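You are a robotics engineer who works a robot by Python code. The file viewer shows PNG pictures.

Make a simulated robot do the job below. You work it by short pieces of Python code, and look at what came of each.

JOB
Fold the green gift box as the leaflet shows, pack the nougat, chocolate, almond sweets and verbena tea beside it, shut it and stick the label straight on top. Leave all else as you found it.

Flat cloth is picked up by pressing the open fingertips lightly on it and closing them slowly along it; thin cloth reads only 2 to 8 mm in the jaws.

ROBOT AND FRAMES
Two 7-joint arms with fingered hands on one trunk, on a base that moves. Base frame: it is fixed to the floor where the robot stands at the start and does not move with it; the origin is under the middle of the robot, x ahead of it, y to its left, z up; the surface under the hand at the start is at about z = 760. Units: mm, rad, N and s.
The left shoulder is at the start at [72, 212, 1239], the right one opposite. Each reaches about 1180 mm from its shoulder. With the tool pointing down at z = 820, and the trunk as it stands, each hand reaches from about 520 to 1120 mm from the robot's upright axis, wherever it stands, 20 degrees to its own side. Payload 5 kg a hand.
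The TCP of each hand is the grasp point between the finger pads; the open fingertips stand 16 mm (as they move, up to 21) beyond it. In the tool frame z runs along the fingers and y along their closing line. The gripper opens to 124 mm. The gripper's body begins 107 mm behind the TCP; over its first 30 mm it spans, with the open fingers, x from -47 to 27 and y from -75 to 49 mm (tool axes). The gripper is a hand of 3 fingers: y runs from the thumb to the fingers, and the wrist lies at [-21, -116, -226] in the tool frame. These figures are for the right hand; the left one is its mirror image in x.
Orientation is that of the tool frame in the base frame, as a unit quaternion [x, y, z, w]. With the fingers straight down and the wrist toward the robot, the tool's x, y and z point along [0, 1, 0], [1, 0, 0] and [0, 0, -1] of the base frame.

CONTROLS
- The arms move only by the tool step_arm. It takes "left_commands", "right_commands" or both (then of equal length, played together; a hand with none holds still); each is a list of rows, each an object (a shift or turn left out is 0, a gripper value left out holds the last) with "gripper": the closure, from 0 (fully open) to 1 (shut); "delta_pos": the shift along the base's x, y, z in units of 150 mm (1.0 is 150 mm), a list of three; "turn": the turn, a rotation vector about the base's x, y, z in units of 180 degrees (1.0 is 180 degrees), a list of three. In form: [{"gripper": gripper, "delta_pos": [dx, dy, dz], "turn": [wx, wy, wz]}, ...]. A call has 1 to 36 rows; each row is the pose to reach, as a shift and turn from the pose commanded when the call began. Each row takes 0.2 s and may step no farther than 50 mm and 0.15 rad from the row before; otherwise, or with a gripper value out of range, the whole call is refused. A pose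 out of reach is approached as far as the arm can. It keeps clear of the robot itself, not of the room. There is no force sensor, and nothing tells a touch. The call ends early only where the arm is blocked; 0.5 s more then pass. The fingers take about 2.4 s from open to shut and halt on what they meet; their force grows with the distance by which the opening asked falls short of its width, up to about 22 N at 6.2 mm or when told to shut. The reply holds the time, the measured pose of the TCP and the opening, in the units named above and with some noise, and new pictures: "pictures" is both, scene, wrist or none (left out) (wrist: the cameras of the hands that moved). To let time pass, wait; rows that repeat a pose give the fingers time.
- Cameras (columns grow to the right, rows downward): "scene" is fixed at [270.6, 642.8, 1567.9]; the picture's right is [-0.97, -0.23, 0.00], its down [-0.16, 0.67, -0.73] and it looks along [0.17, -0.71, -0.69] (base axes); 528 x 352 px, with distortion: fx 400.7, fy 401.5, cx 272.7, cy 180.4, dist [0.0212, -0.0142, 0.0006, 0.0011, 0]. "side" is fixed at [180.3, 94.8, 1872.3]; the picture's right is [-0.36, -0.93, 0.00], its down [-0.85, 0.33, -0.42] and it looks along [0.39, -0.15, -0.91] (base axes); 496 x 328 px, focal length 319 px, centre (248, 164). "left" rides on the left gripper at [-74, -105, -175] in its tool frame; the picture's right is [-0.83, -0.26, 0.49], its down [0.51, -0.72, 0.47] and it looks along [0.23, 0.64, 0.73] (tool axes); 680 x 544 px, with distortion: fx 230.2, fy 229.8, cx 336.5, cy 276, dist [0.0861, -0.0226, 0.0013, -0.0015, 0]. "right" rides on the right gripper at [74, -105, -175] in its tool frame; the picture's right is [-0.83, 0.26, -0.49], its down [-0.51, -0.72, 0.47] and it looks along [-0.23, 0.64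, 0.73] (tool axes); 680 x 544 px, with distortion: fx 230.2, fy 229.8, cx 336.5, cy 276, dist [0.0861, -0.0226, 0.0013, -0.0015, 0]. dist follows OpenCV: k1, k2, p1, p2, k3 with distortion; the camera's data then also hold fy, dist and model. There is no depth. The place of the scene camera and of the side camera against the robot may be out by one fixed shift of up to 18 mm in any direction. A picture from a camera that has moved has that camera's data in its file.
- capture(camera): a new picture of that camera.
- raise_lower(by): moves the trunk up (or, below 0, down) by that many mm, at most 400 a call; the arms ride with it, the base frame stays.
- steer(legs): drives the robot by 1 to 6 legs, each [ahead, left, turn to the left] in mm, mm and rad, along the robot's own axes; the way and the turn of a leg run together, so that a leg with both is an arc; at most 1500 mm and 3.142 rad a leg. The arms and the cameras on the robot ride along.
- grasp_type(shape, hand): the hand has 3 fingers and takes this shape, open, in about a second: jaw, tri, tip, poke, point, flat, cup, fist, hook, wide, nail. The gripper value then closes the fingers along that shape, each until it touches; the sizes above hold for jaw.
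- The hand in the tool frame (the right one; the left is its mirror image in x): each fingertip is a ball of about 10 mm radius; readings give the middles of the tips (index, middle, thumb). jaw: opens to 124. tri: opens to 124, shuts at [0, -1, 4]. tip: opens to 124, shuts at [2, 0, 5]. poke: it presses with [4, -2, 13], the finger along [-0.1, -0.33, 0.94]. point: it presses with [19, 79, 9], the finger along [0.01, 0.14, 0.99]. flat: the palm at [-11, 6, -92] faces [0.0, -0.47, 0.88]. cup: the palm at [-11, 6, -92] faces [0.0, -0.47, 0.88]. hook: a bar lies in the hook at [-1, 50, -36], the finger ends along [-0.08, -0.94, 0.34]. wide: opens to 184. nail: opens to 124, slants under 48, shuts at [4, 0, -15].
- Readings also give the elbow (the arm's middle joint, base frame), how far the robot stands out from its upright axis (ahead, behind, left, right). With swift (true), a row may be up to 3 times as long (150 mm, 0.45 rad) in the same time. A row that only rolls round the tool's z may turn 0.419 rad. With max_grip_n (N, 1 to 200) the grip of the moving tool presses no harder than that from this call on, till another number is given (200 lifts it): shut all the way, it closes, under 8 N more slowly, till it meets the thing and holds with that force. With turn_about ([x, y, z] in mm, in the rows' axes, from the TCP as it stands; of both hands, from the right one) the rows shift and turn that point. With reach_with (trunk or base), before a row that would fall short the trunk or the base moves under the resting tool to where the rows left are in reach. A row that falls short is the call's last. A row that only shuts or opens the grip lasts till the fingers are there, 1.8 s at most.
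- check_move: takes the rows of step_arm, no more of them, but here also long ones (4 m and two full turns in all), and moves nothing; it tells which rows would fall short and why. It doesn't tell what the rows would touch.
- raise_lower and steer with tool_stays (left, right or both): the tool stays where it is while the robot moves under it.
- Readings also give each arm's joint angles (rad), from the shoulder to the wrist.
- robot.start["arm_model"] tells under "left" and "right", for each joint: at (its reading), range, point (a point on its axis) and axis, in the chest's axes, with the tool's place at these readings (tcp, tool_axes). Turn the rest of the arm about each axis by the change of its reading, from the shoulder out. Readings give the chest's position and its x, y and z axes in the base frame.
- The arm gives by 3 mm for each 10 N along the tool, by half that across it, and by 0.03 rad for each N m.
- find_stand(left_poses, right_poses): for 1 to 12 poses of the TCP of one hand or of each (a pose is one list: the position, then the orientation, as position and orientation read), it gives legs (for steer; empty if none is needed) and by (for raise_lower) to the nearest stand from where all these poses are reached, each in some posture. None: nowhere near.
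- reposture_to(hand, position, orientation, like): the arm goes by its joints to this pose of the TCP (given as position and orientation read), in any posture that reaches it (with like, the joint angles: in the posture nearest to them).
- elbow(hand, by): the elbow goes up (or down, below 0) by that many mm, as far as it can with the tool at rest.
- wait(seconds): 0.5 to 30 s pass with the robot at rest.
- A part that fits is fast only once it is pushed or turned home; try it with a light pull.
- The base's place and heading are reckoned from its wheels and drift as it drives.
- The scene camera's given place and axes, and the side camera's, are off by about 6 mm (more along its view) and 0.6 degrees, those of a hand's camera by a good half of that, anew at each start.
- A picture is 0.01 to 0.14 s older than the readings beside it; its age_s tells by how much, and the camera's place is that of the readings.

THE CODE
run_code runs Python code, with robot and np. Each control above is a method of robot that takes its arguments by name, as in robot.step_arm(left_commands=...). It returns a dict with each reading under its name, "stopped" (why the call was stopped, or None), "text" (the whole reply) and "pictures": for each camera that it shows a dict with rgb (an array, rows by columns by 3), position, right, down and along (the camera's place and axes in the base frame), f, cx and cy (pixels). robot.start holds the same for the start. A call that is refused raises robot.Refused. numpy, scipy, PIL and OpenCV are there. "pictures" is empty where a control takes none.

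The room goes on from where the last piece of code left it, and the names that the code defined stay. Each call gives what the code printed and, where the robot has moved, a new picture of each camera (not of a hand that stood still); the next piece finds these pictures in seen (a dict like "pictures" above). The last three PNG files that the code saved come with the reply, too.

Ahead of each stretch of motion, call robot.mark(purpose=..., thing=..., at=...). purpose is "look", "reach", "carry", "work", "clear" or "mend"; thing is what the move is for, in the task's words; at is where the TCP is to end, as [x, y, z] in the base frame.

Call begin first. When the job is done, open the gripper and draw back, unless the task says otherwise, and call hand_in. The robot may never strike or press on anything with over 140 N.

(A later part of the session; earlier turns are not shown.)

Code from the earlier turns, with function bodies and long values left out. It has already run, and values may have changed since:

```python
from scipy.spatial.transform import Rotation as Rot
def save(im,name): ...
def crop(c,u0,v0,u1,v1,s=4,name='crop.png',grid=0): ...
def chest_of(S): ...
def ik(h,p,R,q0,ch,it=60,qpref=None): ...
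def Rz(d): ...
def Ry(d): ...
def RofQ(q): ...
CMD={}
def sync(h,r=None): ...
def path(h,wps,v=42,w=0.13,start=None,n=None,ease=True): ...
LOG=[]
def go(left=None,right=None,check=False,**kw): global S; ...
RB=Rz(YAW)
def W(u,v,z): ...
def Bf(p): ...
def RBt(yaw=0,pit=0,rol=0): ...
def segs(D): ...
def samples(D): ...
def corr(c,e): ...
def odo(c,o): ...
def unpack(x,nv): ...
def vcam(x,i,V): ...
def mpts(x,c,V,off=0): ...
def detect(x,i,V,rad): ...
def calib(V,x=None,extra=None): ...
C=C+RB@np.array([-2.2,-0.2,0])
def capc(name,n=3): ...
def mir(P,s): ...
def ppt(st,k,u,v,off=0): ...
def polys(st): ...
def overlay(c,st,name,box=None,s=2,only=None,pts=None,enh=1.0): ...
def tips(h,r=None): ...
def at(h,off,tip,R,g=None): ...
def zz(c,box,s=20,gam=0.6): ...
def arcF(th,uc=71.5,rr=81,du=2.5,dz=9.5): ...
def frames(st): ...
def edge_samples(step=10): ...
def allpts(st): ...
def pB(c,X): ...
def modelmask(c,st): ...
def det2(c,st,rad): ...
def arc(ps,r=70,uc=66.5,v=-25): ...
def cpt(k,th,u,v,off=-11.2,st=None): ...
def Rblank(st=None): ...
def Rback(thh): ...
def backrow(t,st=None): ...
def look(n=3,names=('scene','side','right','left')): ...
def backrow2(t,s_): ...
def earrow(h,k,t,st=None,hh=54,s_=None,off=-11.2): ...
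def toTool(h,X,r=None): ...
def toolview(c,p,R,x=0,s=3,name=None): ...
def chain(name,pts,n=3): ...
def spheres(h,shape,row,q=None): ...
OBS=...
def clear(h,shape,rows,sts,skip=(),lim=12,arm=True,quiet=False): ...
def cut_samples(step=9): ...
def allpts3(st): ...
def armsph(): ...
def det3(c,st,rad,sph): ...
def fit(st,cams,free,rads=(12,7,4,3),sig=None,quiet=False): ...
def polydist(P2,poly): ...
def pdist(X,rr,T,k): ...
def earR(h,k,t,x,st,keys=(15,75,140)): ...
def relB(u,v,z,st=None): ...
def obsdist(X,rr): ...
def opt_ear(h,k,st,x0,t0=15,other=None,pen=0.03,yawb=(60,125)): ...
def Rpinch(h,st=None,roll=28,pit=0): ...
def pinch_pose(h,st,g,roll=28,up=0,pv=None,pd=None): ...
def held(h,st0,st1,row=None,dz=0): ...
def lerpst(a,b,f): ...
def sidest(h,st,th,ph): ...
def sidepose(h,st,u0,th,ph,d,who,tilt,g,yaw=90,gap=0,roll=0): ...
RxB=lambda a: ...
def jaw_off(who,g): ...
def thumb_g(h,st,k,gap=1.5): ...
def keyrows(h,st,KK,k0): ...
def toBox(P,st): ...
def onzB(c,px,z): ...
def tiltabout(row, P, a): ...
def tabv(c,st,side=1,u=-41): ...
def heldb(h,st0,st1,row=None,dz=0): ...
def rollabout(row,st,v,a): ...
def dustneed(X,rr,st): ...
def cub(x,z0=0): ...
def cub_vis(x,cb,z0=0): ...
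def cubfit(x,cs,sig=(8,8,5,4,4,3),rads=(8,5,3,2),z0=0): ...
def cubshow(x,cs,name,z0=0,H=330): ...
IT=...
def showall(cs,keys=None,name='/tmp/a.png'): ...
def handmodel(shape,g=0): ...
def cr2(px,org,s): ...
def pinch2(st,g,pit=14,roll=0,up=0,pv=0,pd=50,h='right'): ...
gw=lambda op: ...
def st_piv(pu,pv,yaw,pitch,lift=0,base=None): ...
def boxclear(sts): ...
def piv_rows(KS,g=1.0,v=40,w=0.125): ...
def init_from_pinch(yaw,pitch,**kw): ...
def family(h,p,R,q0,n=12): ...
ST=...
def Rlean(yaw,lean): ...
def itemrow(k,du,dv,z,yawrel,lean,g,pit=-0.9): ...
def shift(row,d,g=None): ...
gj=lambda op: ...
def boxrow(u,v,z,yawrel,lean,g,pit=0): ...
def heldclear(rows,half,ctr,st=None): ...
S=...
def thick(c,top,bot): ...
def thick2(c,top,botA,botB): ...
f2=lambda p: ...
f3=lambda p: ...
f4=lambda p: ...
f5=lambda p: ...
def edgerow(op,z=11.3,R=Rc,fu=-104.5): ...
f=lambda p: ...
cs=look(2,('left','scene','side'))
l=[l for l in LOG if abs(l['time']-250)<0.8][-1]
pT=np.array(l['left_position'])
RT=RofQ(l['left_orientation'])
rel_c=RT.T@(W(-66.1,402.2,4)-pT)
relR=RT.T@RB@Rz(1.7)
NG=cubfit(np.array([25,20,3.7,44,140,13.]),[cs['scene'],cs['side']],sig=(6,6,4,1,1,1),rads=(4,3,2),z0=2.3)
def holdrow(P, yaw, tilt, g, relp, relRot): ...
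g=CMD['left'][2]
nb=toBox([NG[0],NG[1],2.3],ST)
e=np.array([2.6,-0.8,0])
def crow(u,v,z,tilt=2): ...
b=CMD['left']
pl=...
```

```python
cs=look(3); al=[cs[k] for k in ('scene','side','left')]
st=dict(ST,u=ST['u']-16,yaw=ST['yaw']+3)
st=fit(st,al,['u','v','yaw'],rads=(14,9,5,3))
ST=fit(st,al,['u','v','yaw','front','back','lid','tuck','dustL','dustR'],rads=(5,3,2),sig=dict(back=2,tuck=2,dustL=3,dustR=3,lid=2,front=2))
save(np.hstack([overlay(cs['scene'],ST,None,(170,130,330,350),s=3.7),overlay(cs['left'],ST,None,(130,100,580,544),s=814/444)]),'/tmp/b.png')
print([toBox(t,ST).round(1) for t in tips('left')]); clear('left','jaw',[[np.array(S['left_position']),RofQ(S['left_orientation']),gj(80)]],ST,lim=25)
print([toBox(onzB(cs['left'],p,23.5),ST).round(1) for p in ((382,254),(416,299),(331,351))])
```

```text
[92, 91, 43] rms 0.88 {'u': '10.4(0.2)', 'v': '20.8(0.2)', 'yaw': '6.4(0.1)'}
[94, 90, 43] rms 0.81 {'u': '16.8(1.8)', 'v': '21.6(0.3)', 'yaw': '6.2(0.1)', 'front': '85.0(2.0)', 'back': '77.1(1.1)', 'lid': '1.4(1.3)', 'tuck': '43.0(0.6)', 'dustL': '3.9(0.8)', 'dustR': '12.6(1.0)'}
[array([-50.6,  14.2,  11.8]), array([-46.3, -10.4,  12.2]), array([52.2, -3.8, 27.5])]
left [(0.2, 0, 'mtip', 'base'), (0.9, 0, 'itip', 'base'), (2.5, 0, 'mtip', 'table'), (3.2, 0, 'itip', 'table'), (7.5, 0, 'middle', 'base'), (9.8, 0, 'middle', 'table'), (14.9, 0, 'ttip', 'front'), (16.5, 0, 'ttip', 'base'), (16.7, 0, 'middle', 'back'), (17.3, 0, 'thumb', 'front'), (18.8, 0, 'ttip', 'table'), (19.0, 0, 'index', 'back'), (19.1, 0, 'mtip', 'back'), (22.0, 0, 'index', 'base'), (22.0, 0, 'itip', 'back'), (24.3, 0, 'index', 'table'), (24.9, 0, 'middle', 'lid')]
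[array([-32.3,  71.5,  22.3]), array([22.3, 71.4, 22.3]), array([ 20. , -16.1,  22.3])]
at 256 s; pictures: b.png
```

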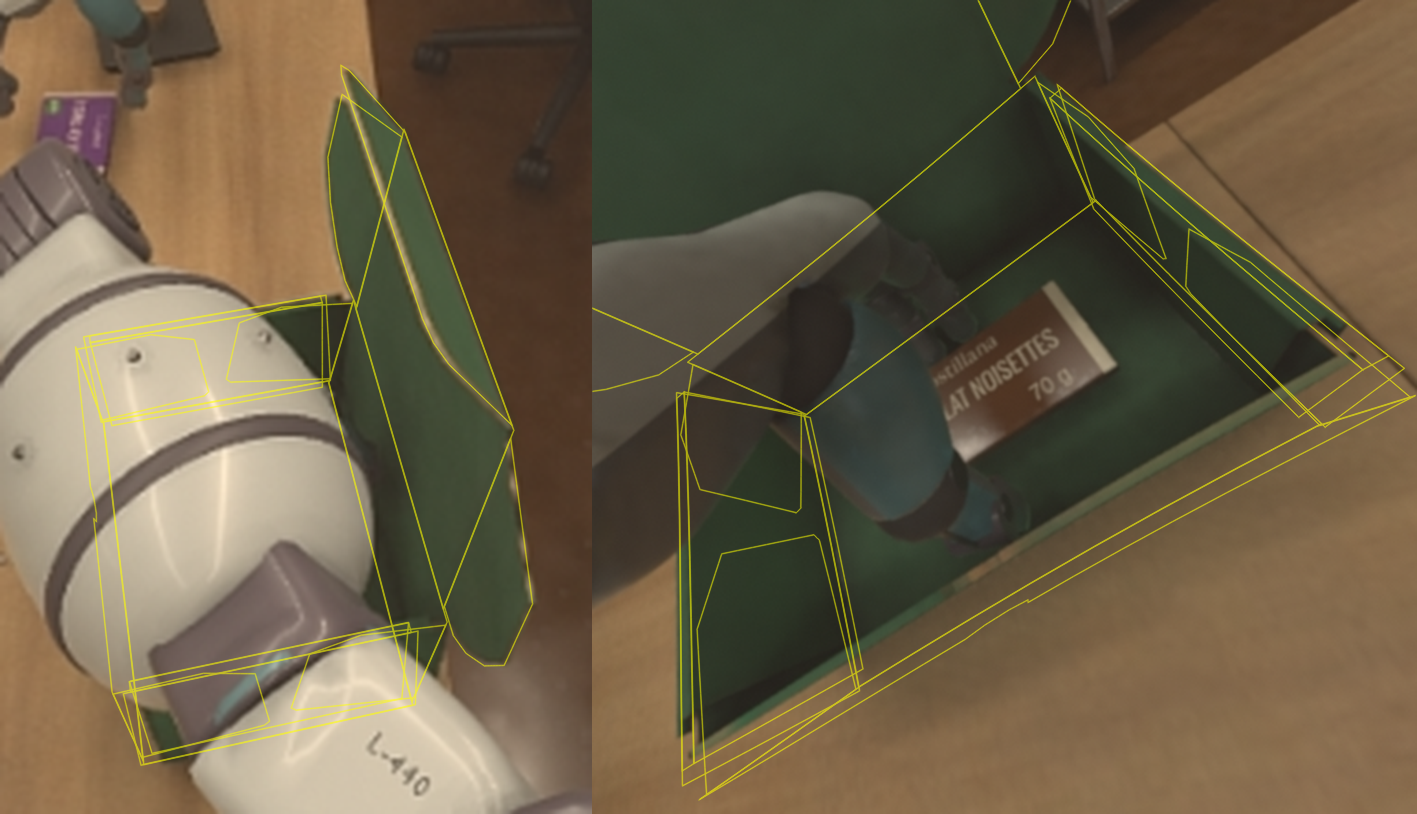

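```python
cl=cs['left']
P=np.array([onzB(cl,p,83) for p in ((547,293),(185,513))]); print(P.round(1),P.mean(0),np.degrees(np.arctan2(P[1][0]-P[0][0],P[0][1]-P[1][1])))
st=dict(ST,u=9,v=21,yaw=6.4,back=80.3,lid=-0.6,tuck=41,front=85)
print(polys(st)['front'].round(1))
ST=fit(st,al,['u','v','yaw','back','lid','tuck','dustL','dustR'],rads=(4,3,2),sig=dict(u=1.5,back=1,tuck=2,dustL=3,dustR=3,lid=1))
save(np.hstack([overlay(cs['scene'],ST,None,(170,130,330,350),s=3.7),overlay(cs['left'],ST,None,(130,100,580,544),s=814/444)]),'/tmp/b.png')
print([toBox(t,ST).round(1) for t in tips('left')]); clear('left','jaw',[[np.array(S['left_position']),RofQ(S['left_orientation']),gj(80)]],ST,lim=25)
print([toBox(onzB(cs['left'],p,23.5),ST).round(1) for p in ((382,254),(416,299),(331,351))])
```

```text
[[ 74.7 145.2  83. ]
 [102.1 -88.8  83. ]] [88.4 28.2 83. ] 6.677252802876354
[[ 71.9 146.8   1.2]
 [ 78.9 147.6  82.3]
 [ 90.9  41.3  82.3]
 [ 90.5  38.2  74.4]
 [ 91.1  30.2  71.4]
 [ 92.3  22.3  74.4]
 [ 93.3  19.4  82.3]
 [105.2 -86.9  82.3]
 [ 98.2 -87.7   1.2]]
[93, 90, 43] rms 0.82 {'u': '10.7(1.0)', 'v': '20.7(0.2)', 'yaw': '6.3(0.1)', 'back': '80.1(0.6)', 'lid': '-0.7(0.7)', 'tuck': '42.4(0.5)', 'dustL': '4.1(0.7)', 'dustR': '13.3(1.0)'}
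[array([-44.3,  14.5,  11.8]), array([-40.1, -10.1,  12.2]), array([58.4, -3.7, 27.5])]
left [(0.2, 0, 'mtip', 'base'), (0.9, 0, 'itip', 'base'), (2.5, 0, 'mtip', 'table'), (3.2, 0, 'itip', 'table'), (7.5, 0, 'middle', 'base'), (8.7, 0, 'ttip', 'front'), (9.8, 0, 'middle', 'table'), (11.1, 0, 'thumb', 'front'), (16.5, 0, 'ttip', 'base'), (18.8, 0, 'ttip', 'table'), (19.9, 0, 'middle', 'back'), (22.0, 0, 'index', 'base'), (22.3, 0, 'index', 'back'), (24.3, 0, 'index', 'table'), (25.0, 0, 'mtip', 'back')]
[array([-25.9,  71.8,  22.3]), array([28.7, 71.6, 22.3]), array([ 26.2, -15.9,  22.3])]
at 256 s; pictures: b.png
```

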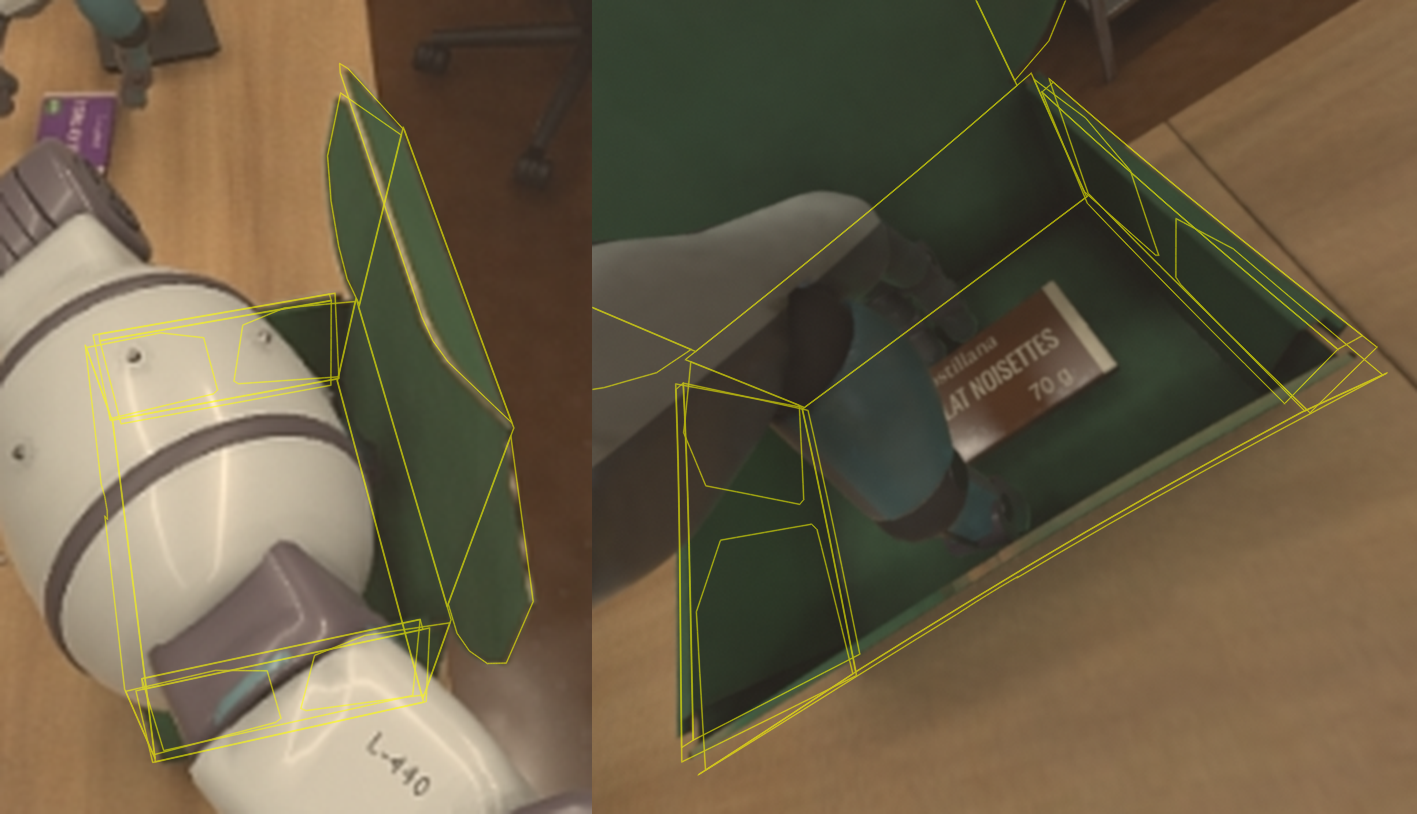

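```python
ST['u']=9.8
b=CMD['left']
up=path('left',[shift(b,(-3,0,30)),shift(b,(-2,4,95)),(W(120,60,150),RBt(-150,3),gj(78))],v=40)
clear('left','jaw',up,ST,lim=14)
pick=itemrow('calis',0,0,14,-90,0,gj(70),-1)
go(left=[up[-1],pick],check=True)
q=Rot.from_matrix(pick[1]).as_quat()
r=robot.find_stand(left_poses=[list(pick[0])+list(q)]); print(r['text'])
for l in LOG[::8]: print(l['time'],l['chest position'],l['trunk travel left (down, up)'],l['robot x, y, heading'])
```

```text
left [(12.0, 0, 'ttip', 'front')]
left hand would fall short: row 2 (row 2: the arm is stretched; short by 25.0 mm and 0.105 rad; the last pose is in reach with the trunk moved by -50.0 mm; with reach_with the robot looks for a place from which the rows are in reach)
left fingertips at the last pose, as now bent (base frame): [[840.0, 310.0, 771.0], [857.0, 329.0, 770.0], [784.0, 398.0, 770.0]]
legs: [[225.0, 0.0, 0.0]]
by: 0.0
4.4 [-158.2, -85.0, 1247.5] [-434.0, 130.0] [-210.8, -106.5, 0.338]
33.3 [-38.0, -42.5, 1248.2] [-433.0, 130.0] [-90.4, -60.5, 0.35]
56.5 [-40.8, -41.6, 1249.1] [-433.0, 130.0] [-90.4, -60.5, 0.35]
77.7 [-40.4, -41.4, 1248.8] [-433.0, 130.0] [-90.4, -60.5, 0.35]
111.4 [-40.8, -41.8, 1249.2] [-433.0, 130.0] [-90.4, -60.5, 0.35]
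129.6 [-40.5, -41.5, 1248.3] [-433.0, 130.0] [-90.4, -60.4, 0.35]
149.3 [-40.3, -41.1, 1247.3] [-433.0, 130.0] [-90.4, -60.5, 0.35]
174.1 [-40.6, -43.2, 1247.9] [-433.0, 130.0] [-90.4, -60.5, 0.35]
197.5 [-39.9, -43.1, 1247.6] [-433.0, 130.0] [-88.0, -65.3, 0.346]
219.0 [-40.4, -42.3, 1248.7] [-433.0, 130.0] [-88.0, -65.3, 0.346]
246.9 [-39.7, -42.4, 1249.8] [-433.0, 130.0] [-88.0, -65.3, 0.346]
at 256 s; pictures: scene, side
```

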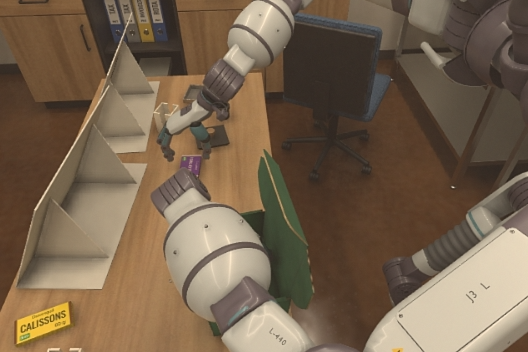

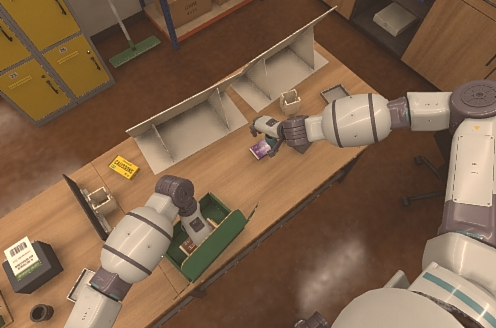

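```python
def spheres(h,shape,row,q=None):
    p,R,g=row; nm,X,rr=handmodel(shape,g or 0); X=X*([-1,1,1] if h=='left' else 1)
    X=(X@R.T+p-C)@RB
    if q is not None:
        q,ep,er,pts=ik(h,p,R,q,chest_of(S),it=10); w=Bf(pts[5]); e=Bf(pts[3]); s=Bf(pts[1])
        X=np.vstack([X]+[w+(e-w)*f for f in (0.18,0.36,0.5,0.7,0.85,1.0)]+[e+(s-e)*f for f in (0.2,0.4,0.6)]); rr=np.r_[rr,42,68,70,45,50,62,58,58,60]; nm=nm+['forearm']*5+['elbow']+['upper']*3
    return nm,X,rr,q
pl=path('left',[shift(b,(-3,0,30)),shift(b,(-2,4,97)),(W(150,70,160),RBt(-140,3),gj(78)),(W(330,105,150),RBt(-90,0),gj(78)),itemrow('calis',0,0,120,-90,0,gj(78),-1)],v=44)
print(len(pl)); clear('left','jaw',pl,ST,lim=45,skip=[('*','front'),('*','back'),('*','base'),('*','table')]); go(left=pl,check=True);
q=np.array(S['left_joint angles'])
for r_ in pl: q,ep,er,pts=ik('left',r_[0],r_[1],q,chest_of(S),it=10)
print(q.round(2),Bf(pts[3]).round(),ep)
```

```text
18
left [(19.1, 17, 'index', 'easel'), (25.8, 0, 'middle', 'lid'), (26.5, 17, 'itip', 'easel'), (28.2, 0, 'index', 'lid'), (30.7, 17, 'middle', 'easel'), (36.6, 17, 'mtip', 'easel'), (40.6, 1, 'mtip', 'lid'), (43.5, 1, 'itip', 'lid')]
every row is in reach
left fingertips at the last pose, as now bent (base frame): [[840.0, 310.0, 877.0], [857.0, 329.0, 876.0], [784.0, 398.0, 876.0]]
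[ 1.8  0.2 -1.3  0.4  1.9 -1.2 -1.2] [-37. 255. 393.] 5.199340498635496e-10
at 256 s; pictures: scene, side
```

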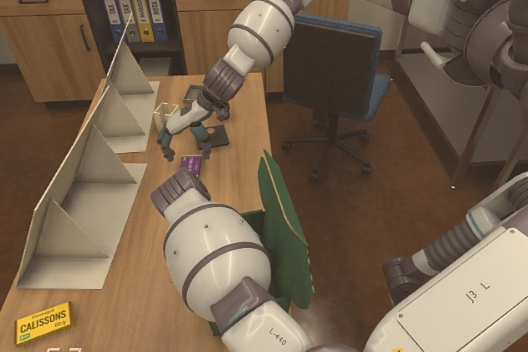

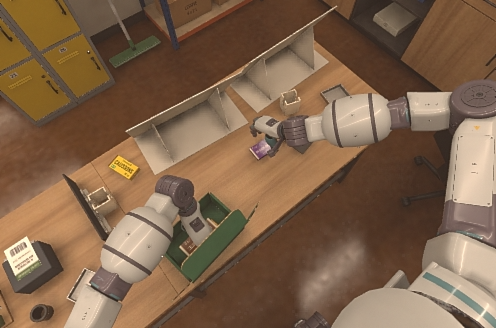

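```python
robot.mark(purpose='reach',thing='almond sweets',at=pl[-1][0].tolist())
r=go(left=pl); print(Bf(np.array(S['left_elbow'])))
cs=look(3); al=[cs[k] for k in ('scene','side')]
ST=fit(ST,al,['u','v','yaw','front','back','lid','tuck','dustL','dustR'],rads=(5,3,2),sig=dict(u=3,back=1,tuck=2,dustL=3,dustR=3,lid=1,front=2))
print([onzB(cs['left'],p,12.5) for p in ((340,300),)])
```

```text
left at [813.7, 357.5, 881.0] err [-3.9  0.1  1. ] rot err 0.010 open 78.9 q [1.84, 0.19, -1.253, 0.421, 1.847, -1.204, -1.183]
[-36.9 262.6 392.2]
[109, 136] rms 0.80 {'u': '8.4(0.7)', 'v': '21.9(0.3)', 'yaw': '7.0(0.2)', 'front': '86.2(0.7)', 'back': '80.5(0.5)', 'lid': '-0.7(0.8)', 'tuck': '42.4(0.5)', 'dustL': '4.1(3.0)', 'dustR': '12.5(1.0)'}
[array([468.2,  -2.9,  12.5])]
at 261 s; pictures: scene, left, side
```

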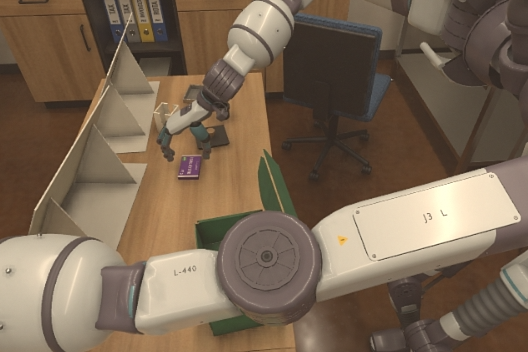

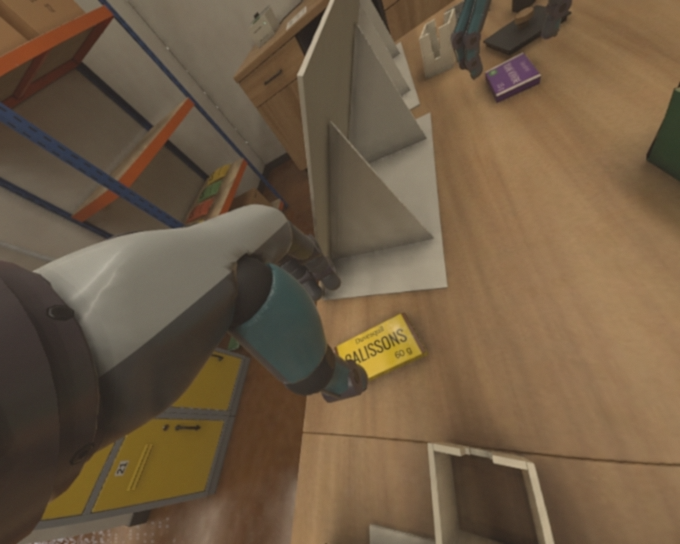

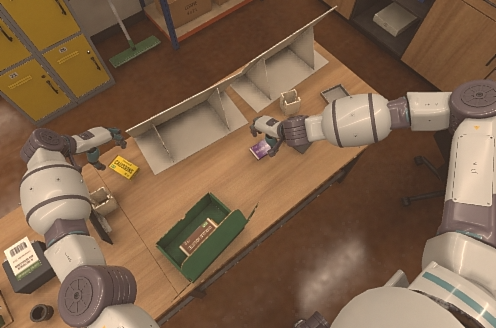

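```python
print([onzB(cs['left'],p,12.5).round(1) for p in ((405,311),(423,352),(369,378),(337,345))])
robot.mark(purpose='reach',thing='almond sweets',at=(CMD['left'][0]-[0,0,70]).tolist())
S=robot.raise_lower(by=-70,tool_stays='right'); print(S['stopped']); sync('left'); pr0=CMD['right'][0].copy(); sync('right')
print(Bf(CMD['left'][0]),CMD['right'][0]-pr0,S['chest position'],Bf(np.array(S['left_elbow'])),Bf(np.array(S['right_elbow'])),S['left_joint angles'],S['robot x, y, heading'])
pl=path('left',[itemrow('calis',3,-1,15.5,-90,0,gj(72),-1.2)],v=14); pr=path('right',[itemrow('verbena',2.5,0,15.5,0,0,gw(76),-1.2)],n=len(pl))
clear('left','jaw',pl,ST,lim=60,skip=[('*','table'),('*','calis'),('*','easel'),('*','easelfoot')]); go(left=pl,right=pr,check=True);
```

```text
[array([372. ,  35.8,  12.5]), array([360. ,  88.9,  12.5]), array([427.5, 111.9,  12.5]), array([472.4,  66.8,  12.5])]
None
[413.7  84.8  52. ] [-3.1  0.2  1.5] [-27.2, -37.6, 1180.5] [-41.6 261.3 262.3] [-315.  -655.9  414.7] [1.751, 0.147, -0.576, 0.567, 1.178, -1.367, -1.126] [-88.0, -65.3, 0.346]
left [(44.9, 0, 'thumb', 'holder'), (47.8, 2, 'upper', 'dustL'), (50.3, 0, 'ttip', 'holder'), (55.3, 2, 'elbow', 'dustL')]
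every row is in reach
left fingertips at the last pose, as now bent (base frame): [[844.0, 316.0, 770.0], [863.0, 330.0, 770.0], [791.0, 397.0, 769.0]]
right fingertips at the last pose, as now bent (base frame): [[754.0, -145.0, 770.0], [760.0, -169.0, 770.0], [659.0, -179.0, 769.0]]
at 262 s; pictures: scene, left, side
```

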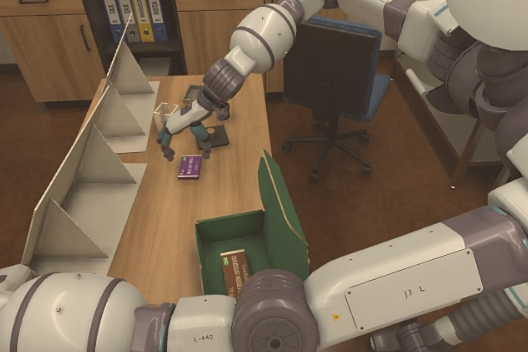

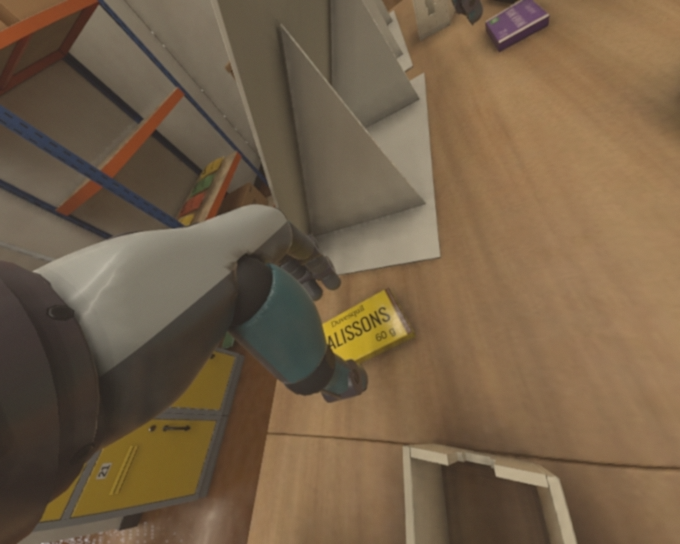

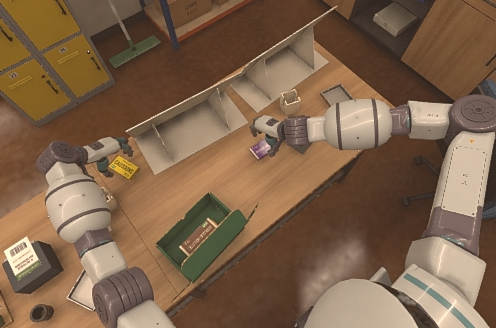

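```python
S=robot.elbow(hand='left',by=90); sync('left'); print(S['stopped'],Bf(CMD['left'][0]),Bf(np.array(S['left_elbow'])),S['left_joint angles'])
cs=look(3,('left','right'))
crop(cs['left']['rgb'],310,275,430,385,s=8,name='/tmp/a.png');
print([onzB(cs['right'],p,12).round(1) for p in ((291,288),(265,334))])
```

```text
None [413.8  86.1  50.6] [-28.2 300.9 345.3] [1.998, 0.267, -1.655, 0.565, 2.211, -1.073, -1.164]
[array([ 164. , -326.2,   12. ]), array([ 107.9, -320.5,   12. ])]
at 265 s; pictures: scene, side, a.png
```

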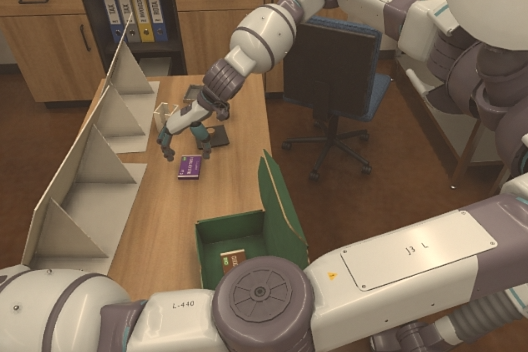

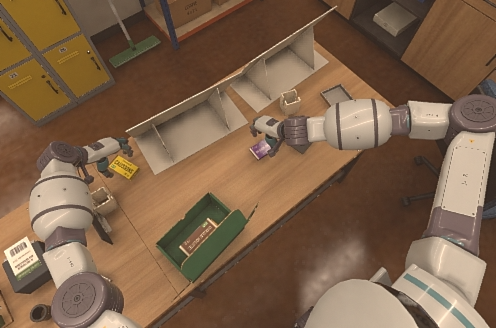

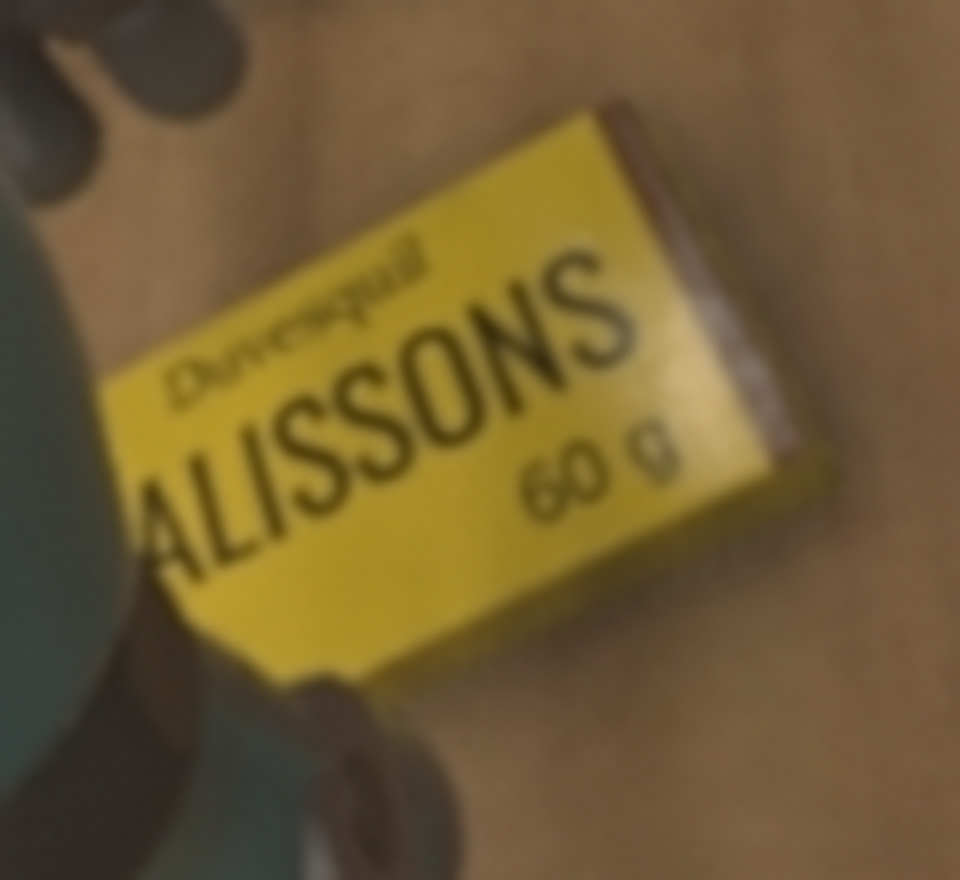

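```python
f=lambda p:cr2(p,(310,275),8); cl=cs['left']
P=np.array([onzB(cl,f(p),13) for p in ((622,96),(805,448),(355,678),(100,380))]); print(P.round(1),thick(cl,f((805,448)),f((845,485))))
d=(P[3]-P[0])/np.linalg.norm(P[3]-P[0])+(P[2]-P[1])/np.linalg.norm(P[2]-P[1]); d/=np.linalg.norm(d); c_=(P[0]+P[1])/2+54.5*d; print(c_,np.degrees(np.arctan2(d[1],d[0])))
IT['calis'][:3]=[c_[0],c_[1],np.degrees(np.arctan2(d[1],d[0]))]
pl=path('left',[itemrow('calis',0,-2,30,-90,0,gj(74),-1.2),itemrow('calis',0,-2,14.3,-90,0,gj(68),-1.2)],n=4); pr=path('right',[itemrow('verbena',2.5,1,30,0,0,gw(78),-1.2),itemrow('verbena',2.5,1,15.2,0,0,gw(73),-1.2)],n=4)
robot.mark(purpose='reach',thing='almond sweets and verbena tea',at=pl[-1][0].tolist())
r=go(left=pl,right=pr)
for h in('left','right'): print(tips(h).round(1),Bf(np.array(S[h+'_elbow'])))
```

```text
[[372.7  39.4  13. ]
 [357.2  90.4  13. ]
 [414.9 109.7  13. ]
 [454.1  64.2  13. ]] (array([356. ,  90.9,   0. ]), np.float64(15.4))
[416.8  81.5  13. ] 17.717832659387394
left at [819.3, 353.4, 775.9] err [-0.5 -0.9  1.6] rot err 0.009 open 69.0 q [1.95, 0.215, -1.62, 0.469, 2.199, -1.07, -1.225]
right at [707.1, -166.5, 776.7] err [ 0.8 -1.7  1.5] rot err 0.007 open 71.4 q [2.149, 1.211, -1.981, 1.988, 0.744, -0.885, 1.244]
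[[422.8  34.6  11.1]
 [445.   41.   11. ]
 [403.4 120.9  11.7]] [-25.2 275.3 324.9]
[[ 181.7 -369.2   12.8]
 [ 180.6 -391.1   12.6]
 [  88.7 -367.9   12.8]] [-296.  -652.2  399.5]
at 266 s; pictures: scene, right, left, side
```

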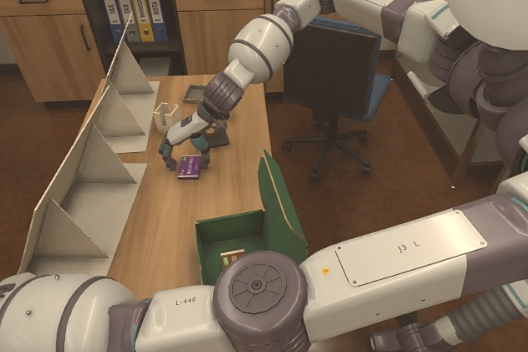

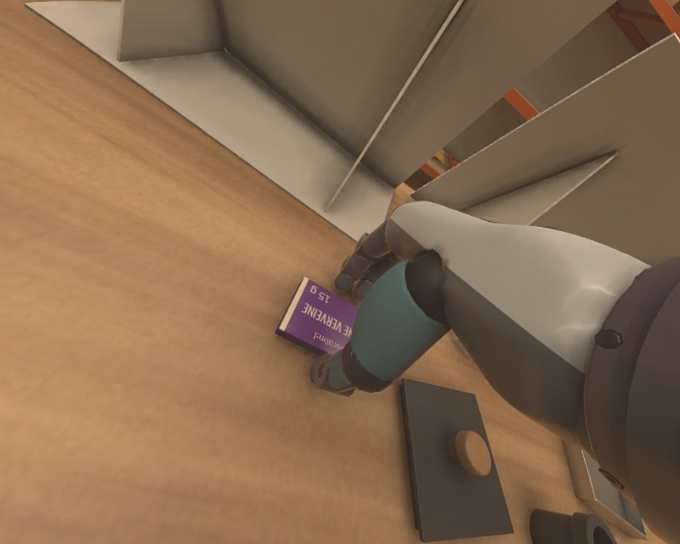

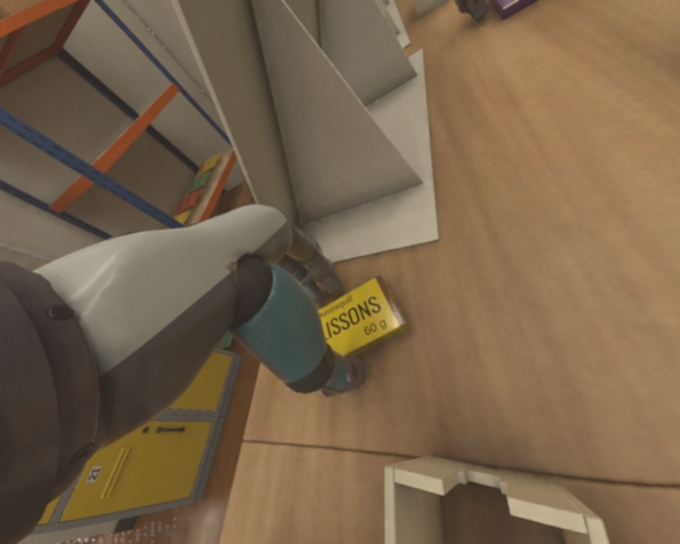

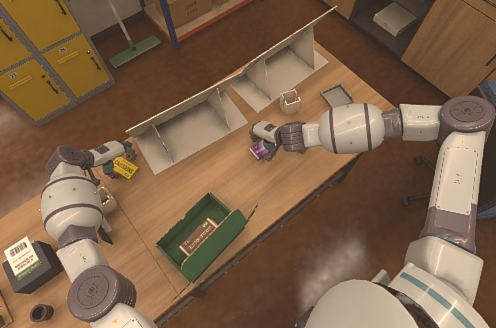

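```python
a=CMD['right']; b=CMD['left']
pl=[shift(b,(-2,1.5,0),gj(58)),shift(b,(-2,1.5,0),gj(38))]; pr=[shift(a,(-1.5,2,-0.8),gw(63)),shift(a,(-1.5,2,-0.8),gw(44))]
r=go(left=pl+[pl[-1]],right=pr+[pr[-1]],max_grip_n=8)
for h in('left','right'): print(tips(h).round(1))
Lp=dict(S)
if S['left_opening']>48 and S['right_opening']>51:
    a=CMD['right']; b=CMD['left']
    robot.mark(purpose='carry',thing='almond sweets and verbena tea',at=(b[0]+[0,0,24]).tolist())
    r=go(left=[shift(b,(0,0,z)) for z in (7,15,25)],right=[shift(a,(0,0,z)) for z in (7,15,25)])
    for h in('left','right'): print(tips(h).round(1),Bf(np.array(S[h+'_elbow'])))
```

```text
left at [817.2, 355.1, 776.2] err [-0.2  0.   1.9] rot err 0.004 open 49.5 q [1.95, 0.227, -1.621, 0.489, 2.196, -1.066, -1.216]
right at [702.8, -163.7, 776.0] err [-1.4 -0.3  1.6] rot err 0.013 open 54.3 q [2.147, 1.21, -1.981, 1.991, 0.745, -0.89, 1.244]
[[416.4  47.8  10.4]
 [440.6  54.4  12.2]
 [404.9 117.7  11.9]]
[[ 168.9 -364.1   11.1]
 [ 167.4 -386.6   11.6]
 [  93.6 -365.8   12.4]]
left at [818.7, 355.0, 800.2] err [ 1.3 -0.1  0.9] rot err 0.005 open 37.7 q [1.969, 0.246, -1.611, 0.525, 2.182, -1.075, -1.187]
right at [703.5, -163.3, 797.8] err [-0.7  0.1 -1.6] rot err 0.005 open 54.3 q [2.176, 1.223, -1.972, 2.012, 0.773, -0.913, 1.223]
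[[417.1  51.2  35.5]
 [440.7  58.3  36.7]
 [407.7 109.2  35.5]] [-27.1 290.3 336.9]
[[ 169.7 -364.    33.2]
 [ 168.3 -386.4   33.7]
 [  95.9 -366.    34.6]] [-304.2 -652.7  408.2]
at 269 s; pictures: scene, right, left, side
```

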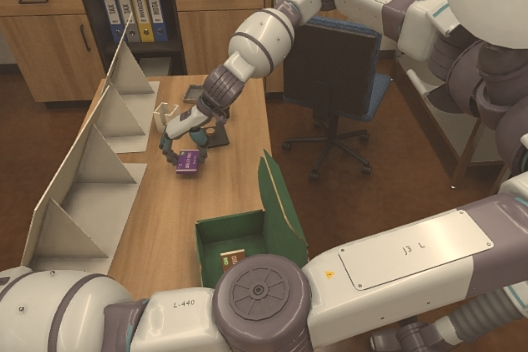

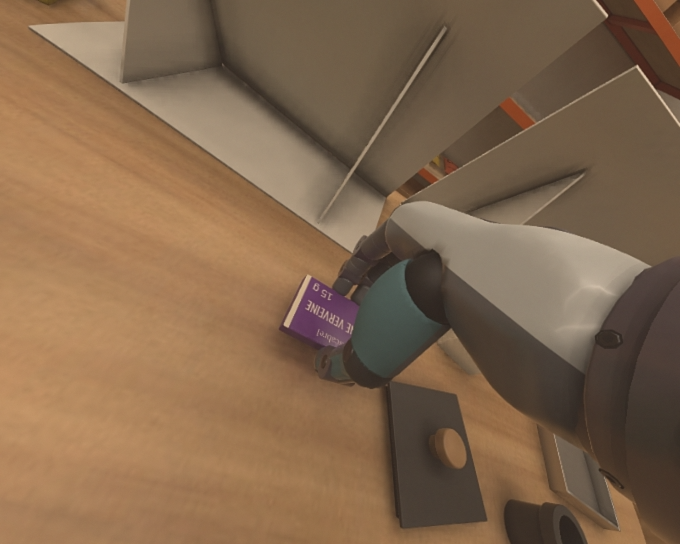

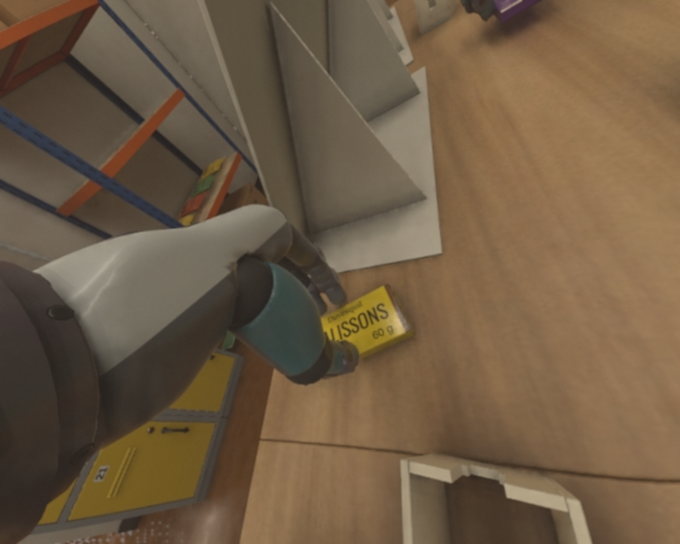

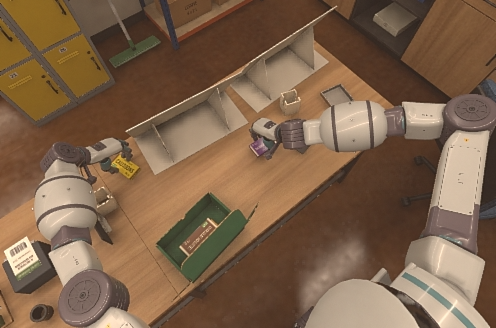

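```python
c_old=cs['left']
cs=look(4,('left','right','side'))
crop(cs['left']['rgb'],310,270,430,380,s=9,name='/tmp/a.png'); crop(cs['side']['rgb'],85,125,150,190,s=14,name='/tmp/b.png');
print(Lp['left_fingertips'],S['left_fingertips'],Lp['right_fingertips'],S['right_fingertips'])
```

```text
[[-9.1, 32.0, 6.3], [16.0, 33.2, 4.6], [1.3, -38.0, 3.6]] [[-8.6, 28.0, 5.4], [16.1, 28.5, 4.2], [0.3, -30.1, 4.0]] [[7.6, 36.4, 5.2], [-14.9, 37.1, 4.8], [-1.2, -38.4, 3.2]] [[7.6, 36.4, 5.2], [-14.9, 37.1, 4.8], [-1.4, -36.8, 2.6]]
at 269 s; pictures: a.png, b.png
```

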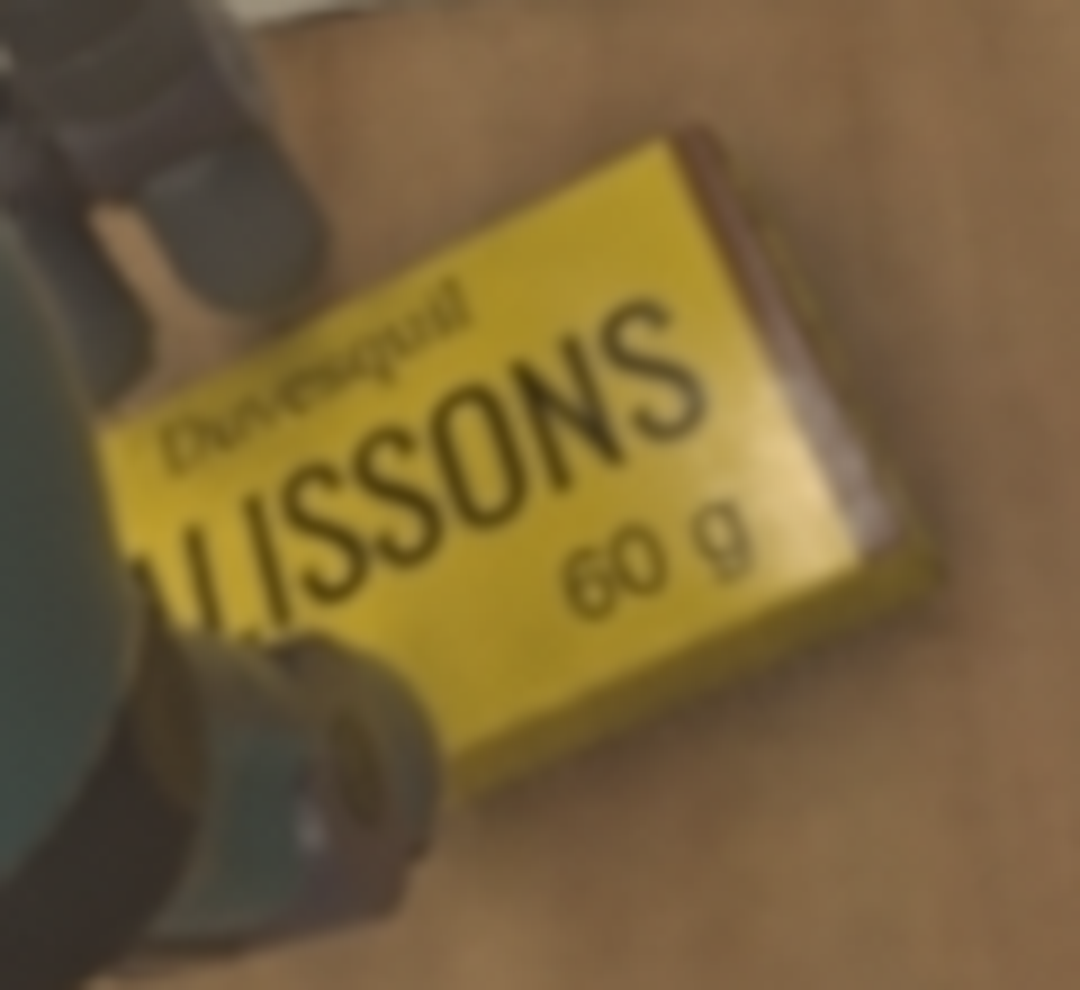

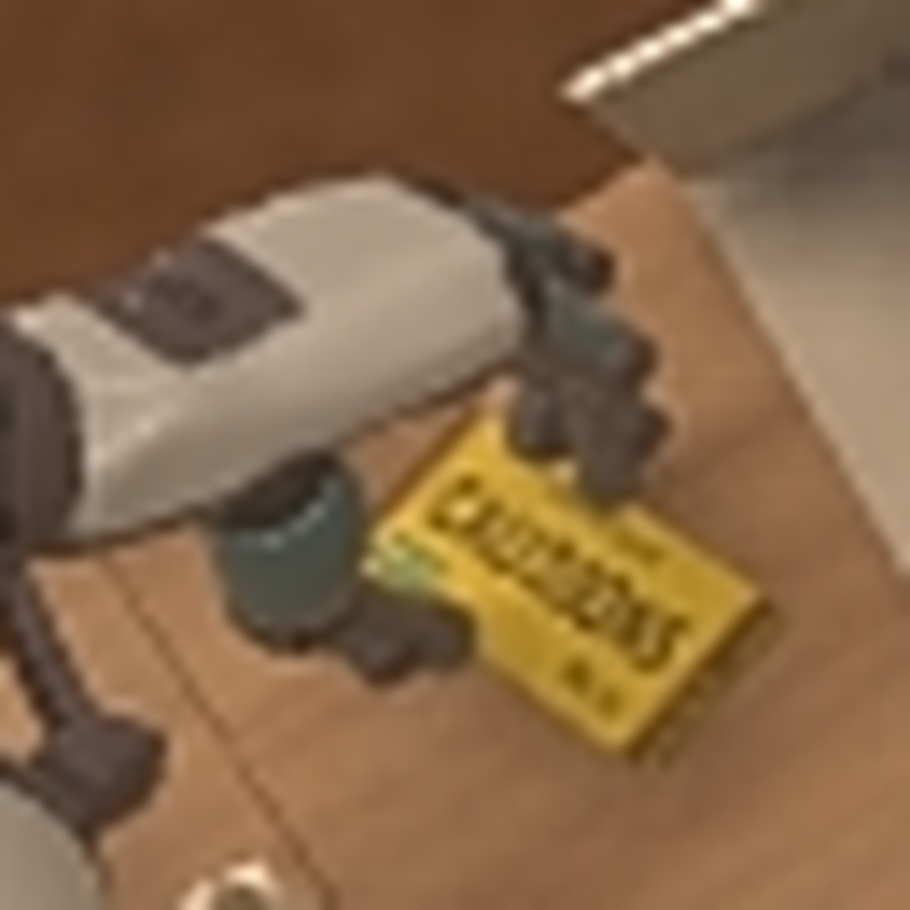

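```python
f=lambda p:cr2(p,(310,270),9); cl=cs['left']
print(thick(cl,f((905,530)),f((945,580))),thick2(cl,f((650,655)),f((945,580)),f((470,800))))
P=np.array([onzB(cl,f(p),14.5) for p in ((706,120),(905,530),(445,755),(100,428))]); print(P.round(1))
d=(P[3]-P[0])/np.linalg.norm(P[3]-P[0])+(P[2]-P[1])/np.linalg.norm(P[2]-P[1]); d/=np.linalg.norm(d); c_=(P[0]+P[1])/2+54.5*d; print(c_,np.degrees(np.arctan2(d[1],d[0])))
IT['calis'][:3]=[c_[0],c_[1],np.degrees(np.arctan2(d[1],d[0]))]
pl=[itemrow('calis',-3,0,39,-90,0,gj(52),-1.0),itemrow('calis',-3,0,37,-90,0,gj(64),-1.0),itemrow('calis',-3,0,28,-90,0,gj(68),-1.0),itemrow('calis',-3,0,16.2,-90,0,gj(68),-1.0)]
robot.mark(purpose='mend',thing='almond sweets',at=pl[-1][0].tolist())
r=go(left=pl,max_grip_n=16); print(tips('left').round(1))
r=go(left=[[*pl[-1][:2],gj(40)]]); print(tips('left').round(1),S['left_fingertips'])
cs=look(2,('left',)); crop(cs['left']['rgb'],290,255,430,400,s=7,name='/tmp/a.png');
```

```text
(array([356.5,  86.6,   0. ]), np.float64(15.0)) 13.9
[[370.3  35.6  14.5]
 [356.5  86.3  14.5]
 [406.1 101.7  14.5]
 [451.3  56.7  14.5]]
[415.8  75.9  14.5] 15.932520352597368
left at [818.3, 347.7, 776.4] err [ 1.2 -0.9  0.2] rot err 0.007 open 64.9 q [1.955, 0.213, -1.635, 0.476, 2.215, -1.082, -1.248]
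[[417.3  29.   11.7]
 [441.1  37.2  12.3]
 [401.8 115.4  11.8]]
left at [818.2, 347.8, 776.6] err [ 1.1 -0.8  0.4] rot err 0.007 open 49.9 q [1.955, 0.215, -1.635, 0.478, 2.217, -1.08, -1.248]
[[415.6  37.7  11.7]
 [439.3  43.6  12.2]
 [404.  108.   12.4]] [[-8.2, 35.3, 5.4], [16.2, 36.2, 5.0], [0.0, -35.4, 3.7]]
at 272 s; pictures: scene, left, side, a.png
```

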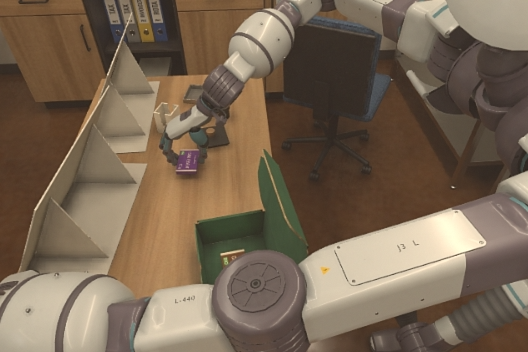

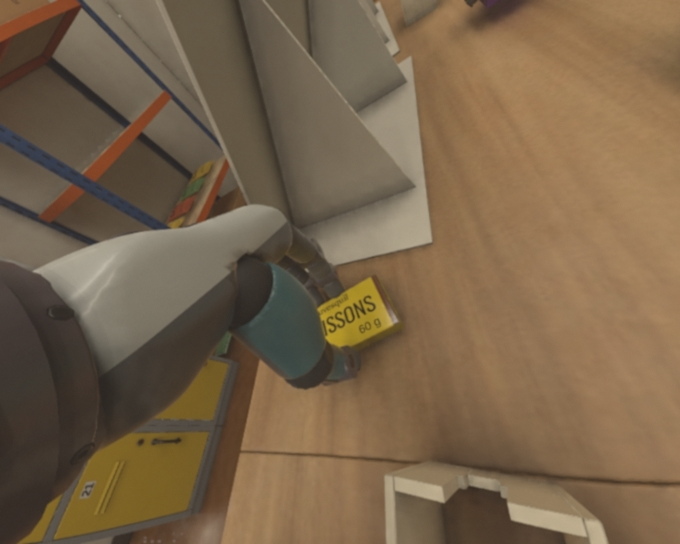

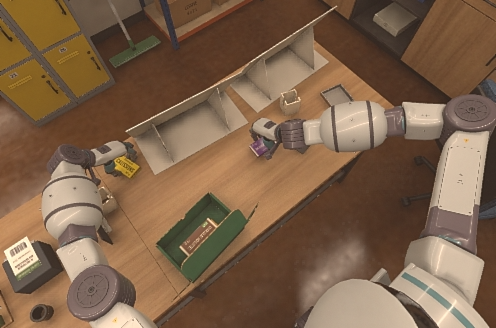

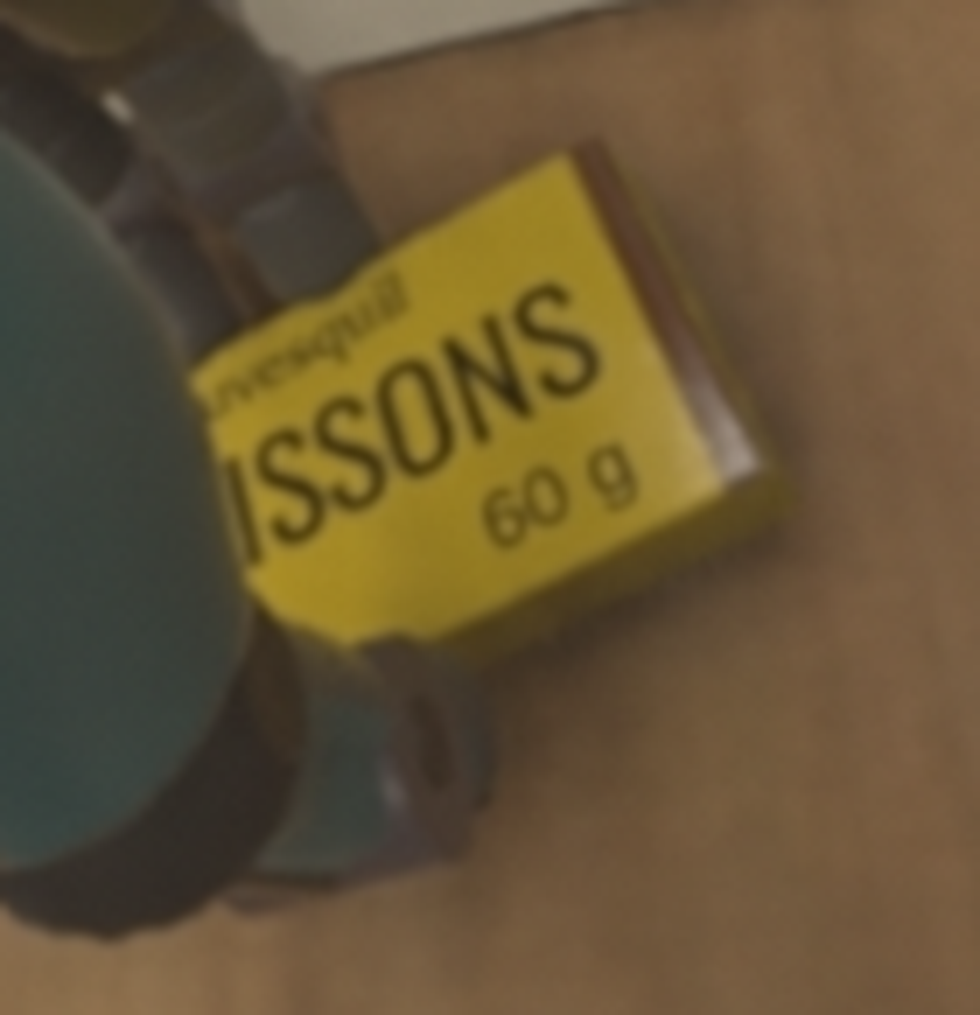

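```python
b=CMD['left']; Lc_=dict(S); c_pick=cs['left']
robot.mark(purpose='carry',thing='almond sweets',at=(b[0]+[0,0,22]).tolist())
r=go(left=[shift(b,(0,0,z)) for z in (3,8,14,22)]); print(tips('left').round(1),S['left_fingertips'])
cs=look(2,('left',)); crop(cs['left']['rgb'],290,255,430,400,s=7,name='/tmp/a.png');
```

```text
left at [816.2, 349.0, 798.7] err [-0.9  0.4  0.5] rot err 0.007 open 49.3 q [1.977, 0.243, -1.63, 0.532, 2.197, -1.084, -1.208]
[[414.1  39.5  33.8]
 [437.3  46.8  34.4]
 [402.6 109.8  34.5]] [[-8.2, 35.3, 5.4], [16.1, 34.7, 4.9], [0.0, -35.4, 3.7]]
at 273 s; pictures: scene, left, side, a.png
```

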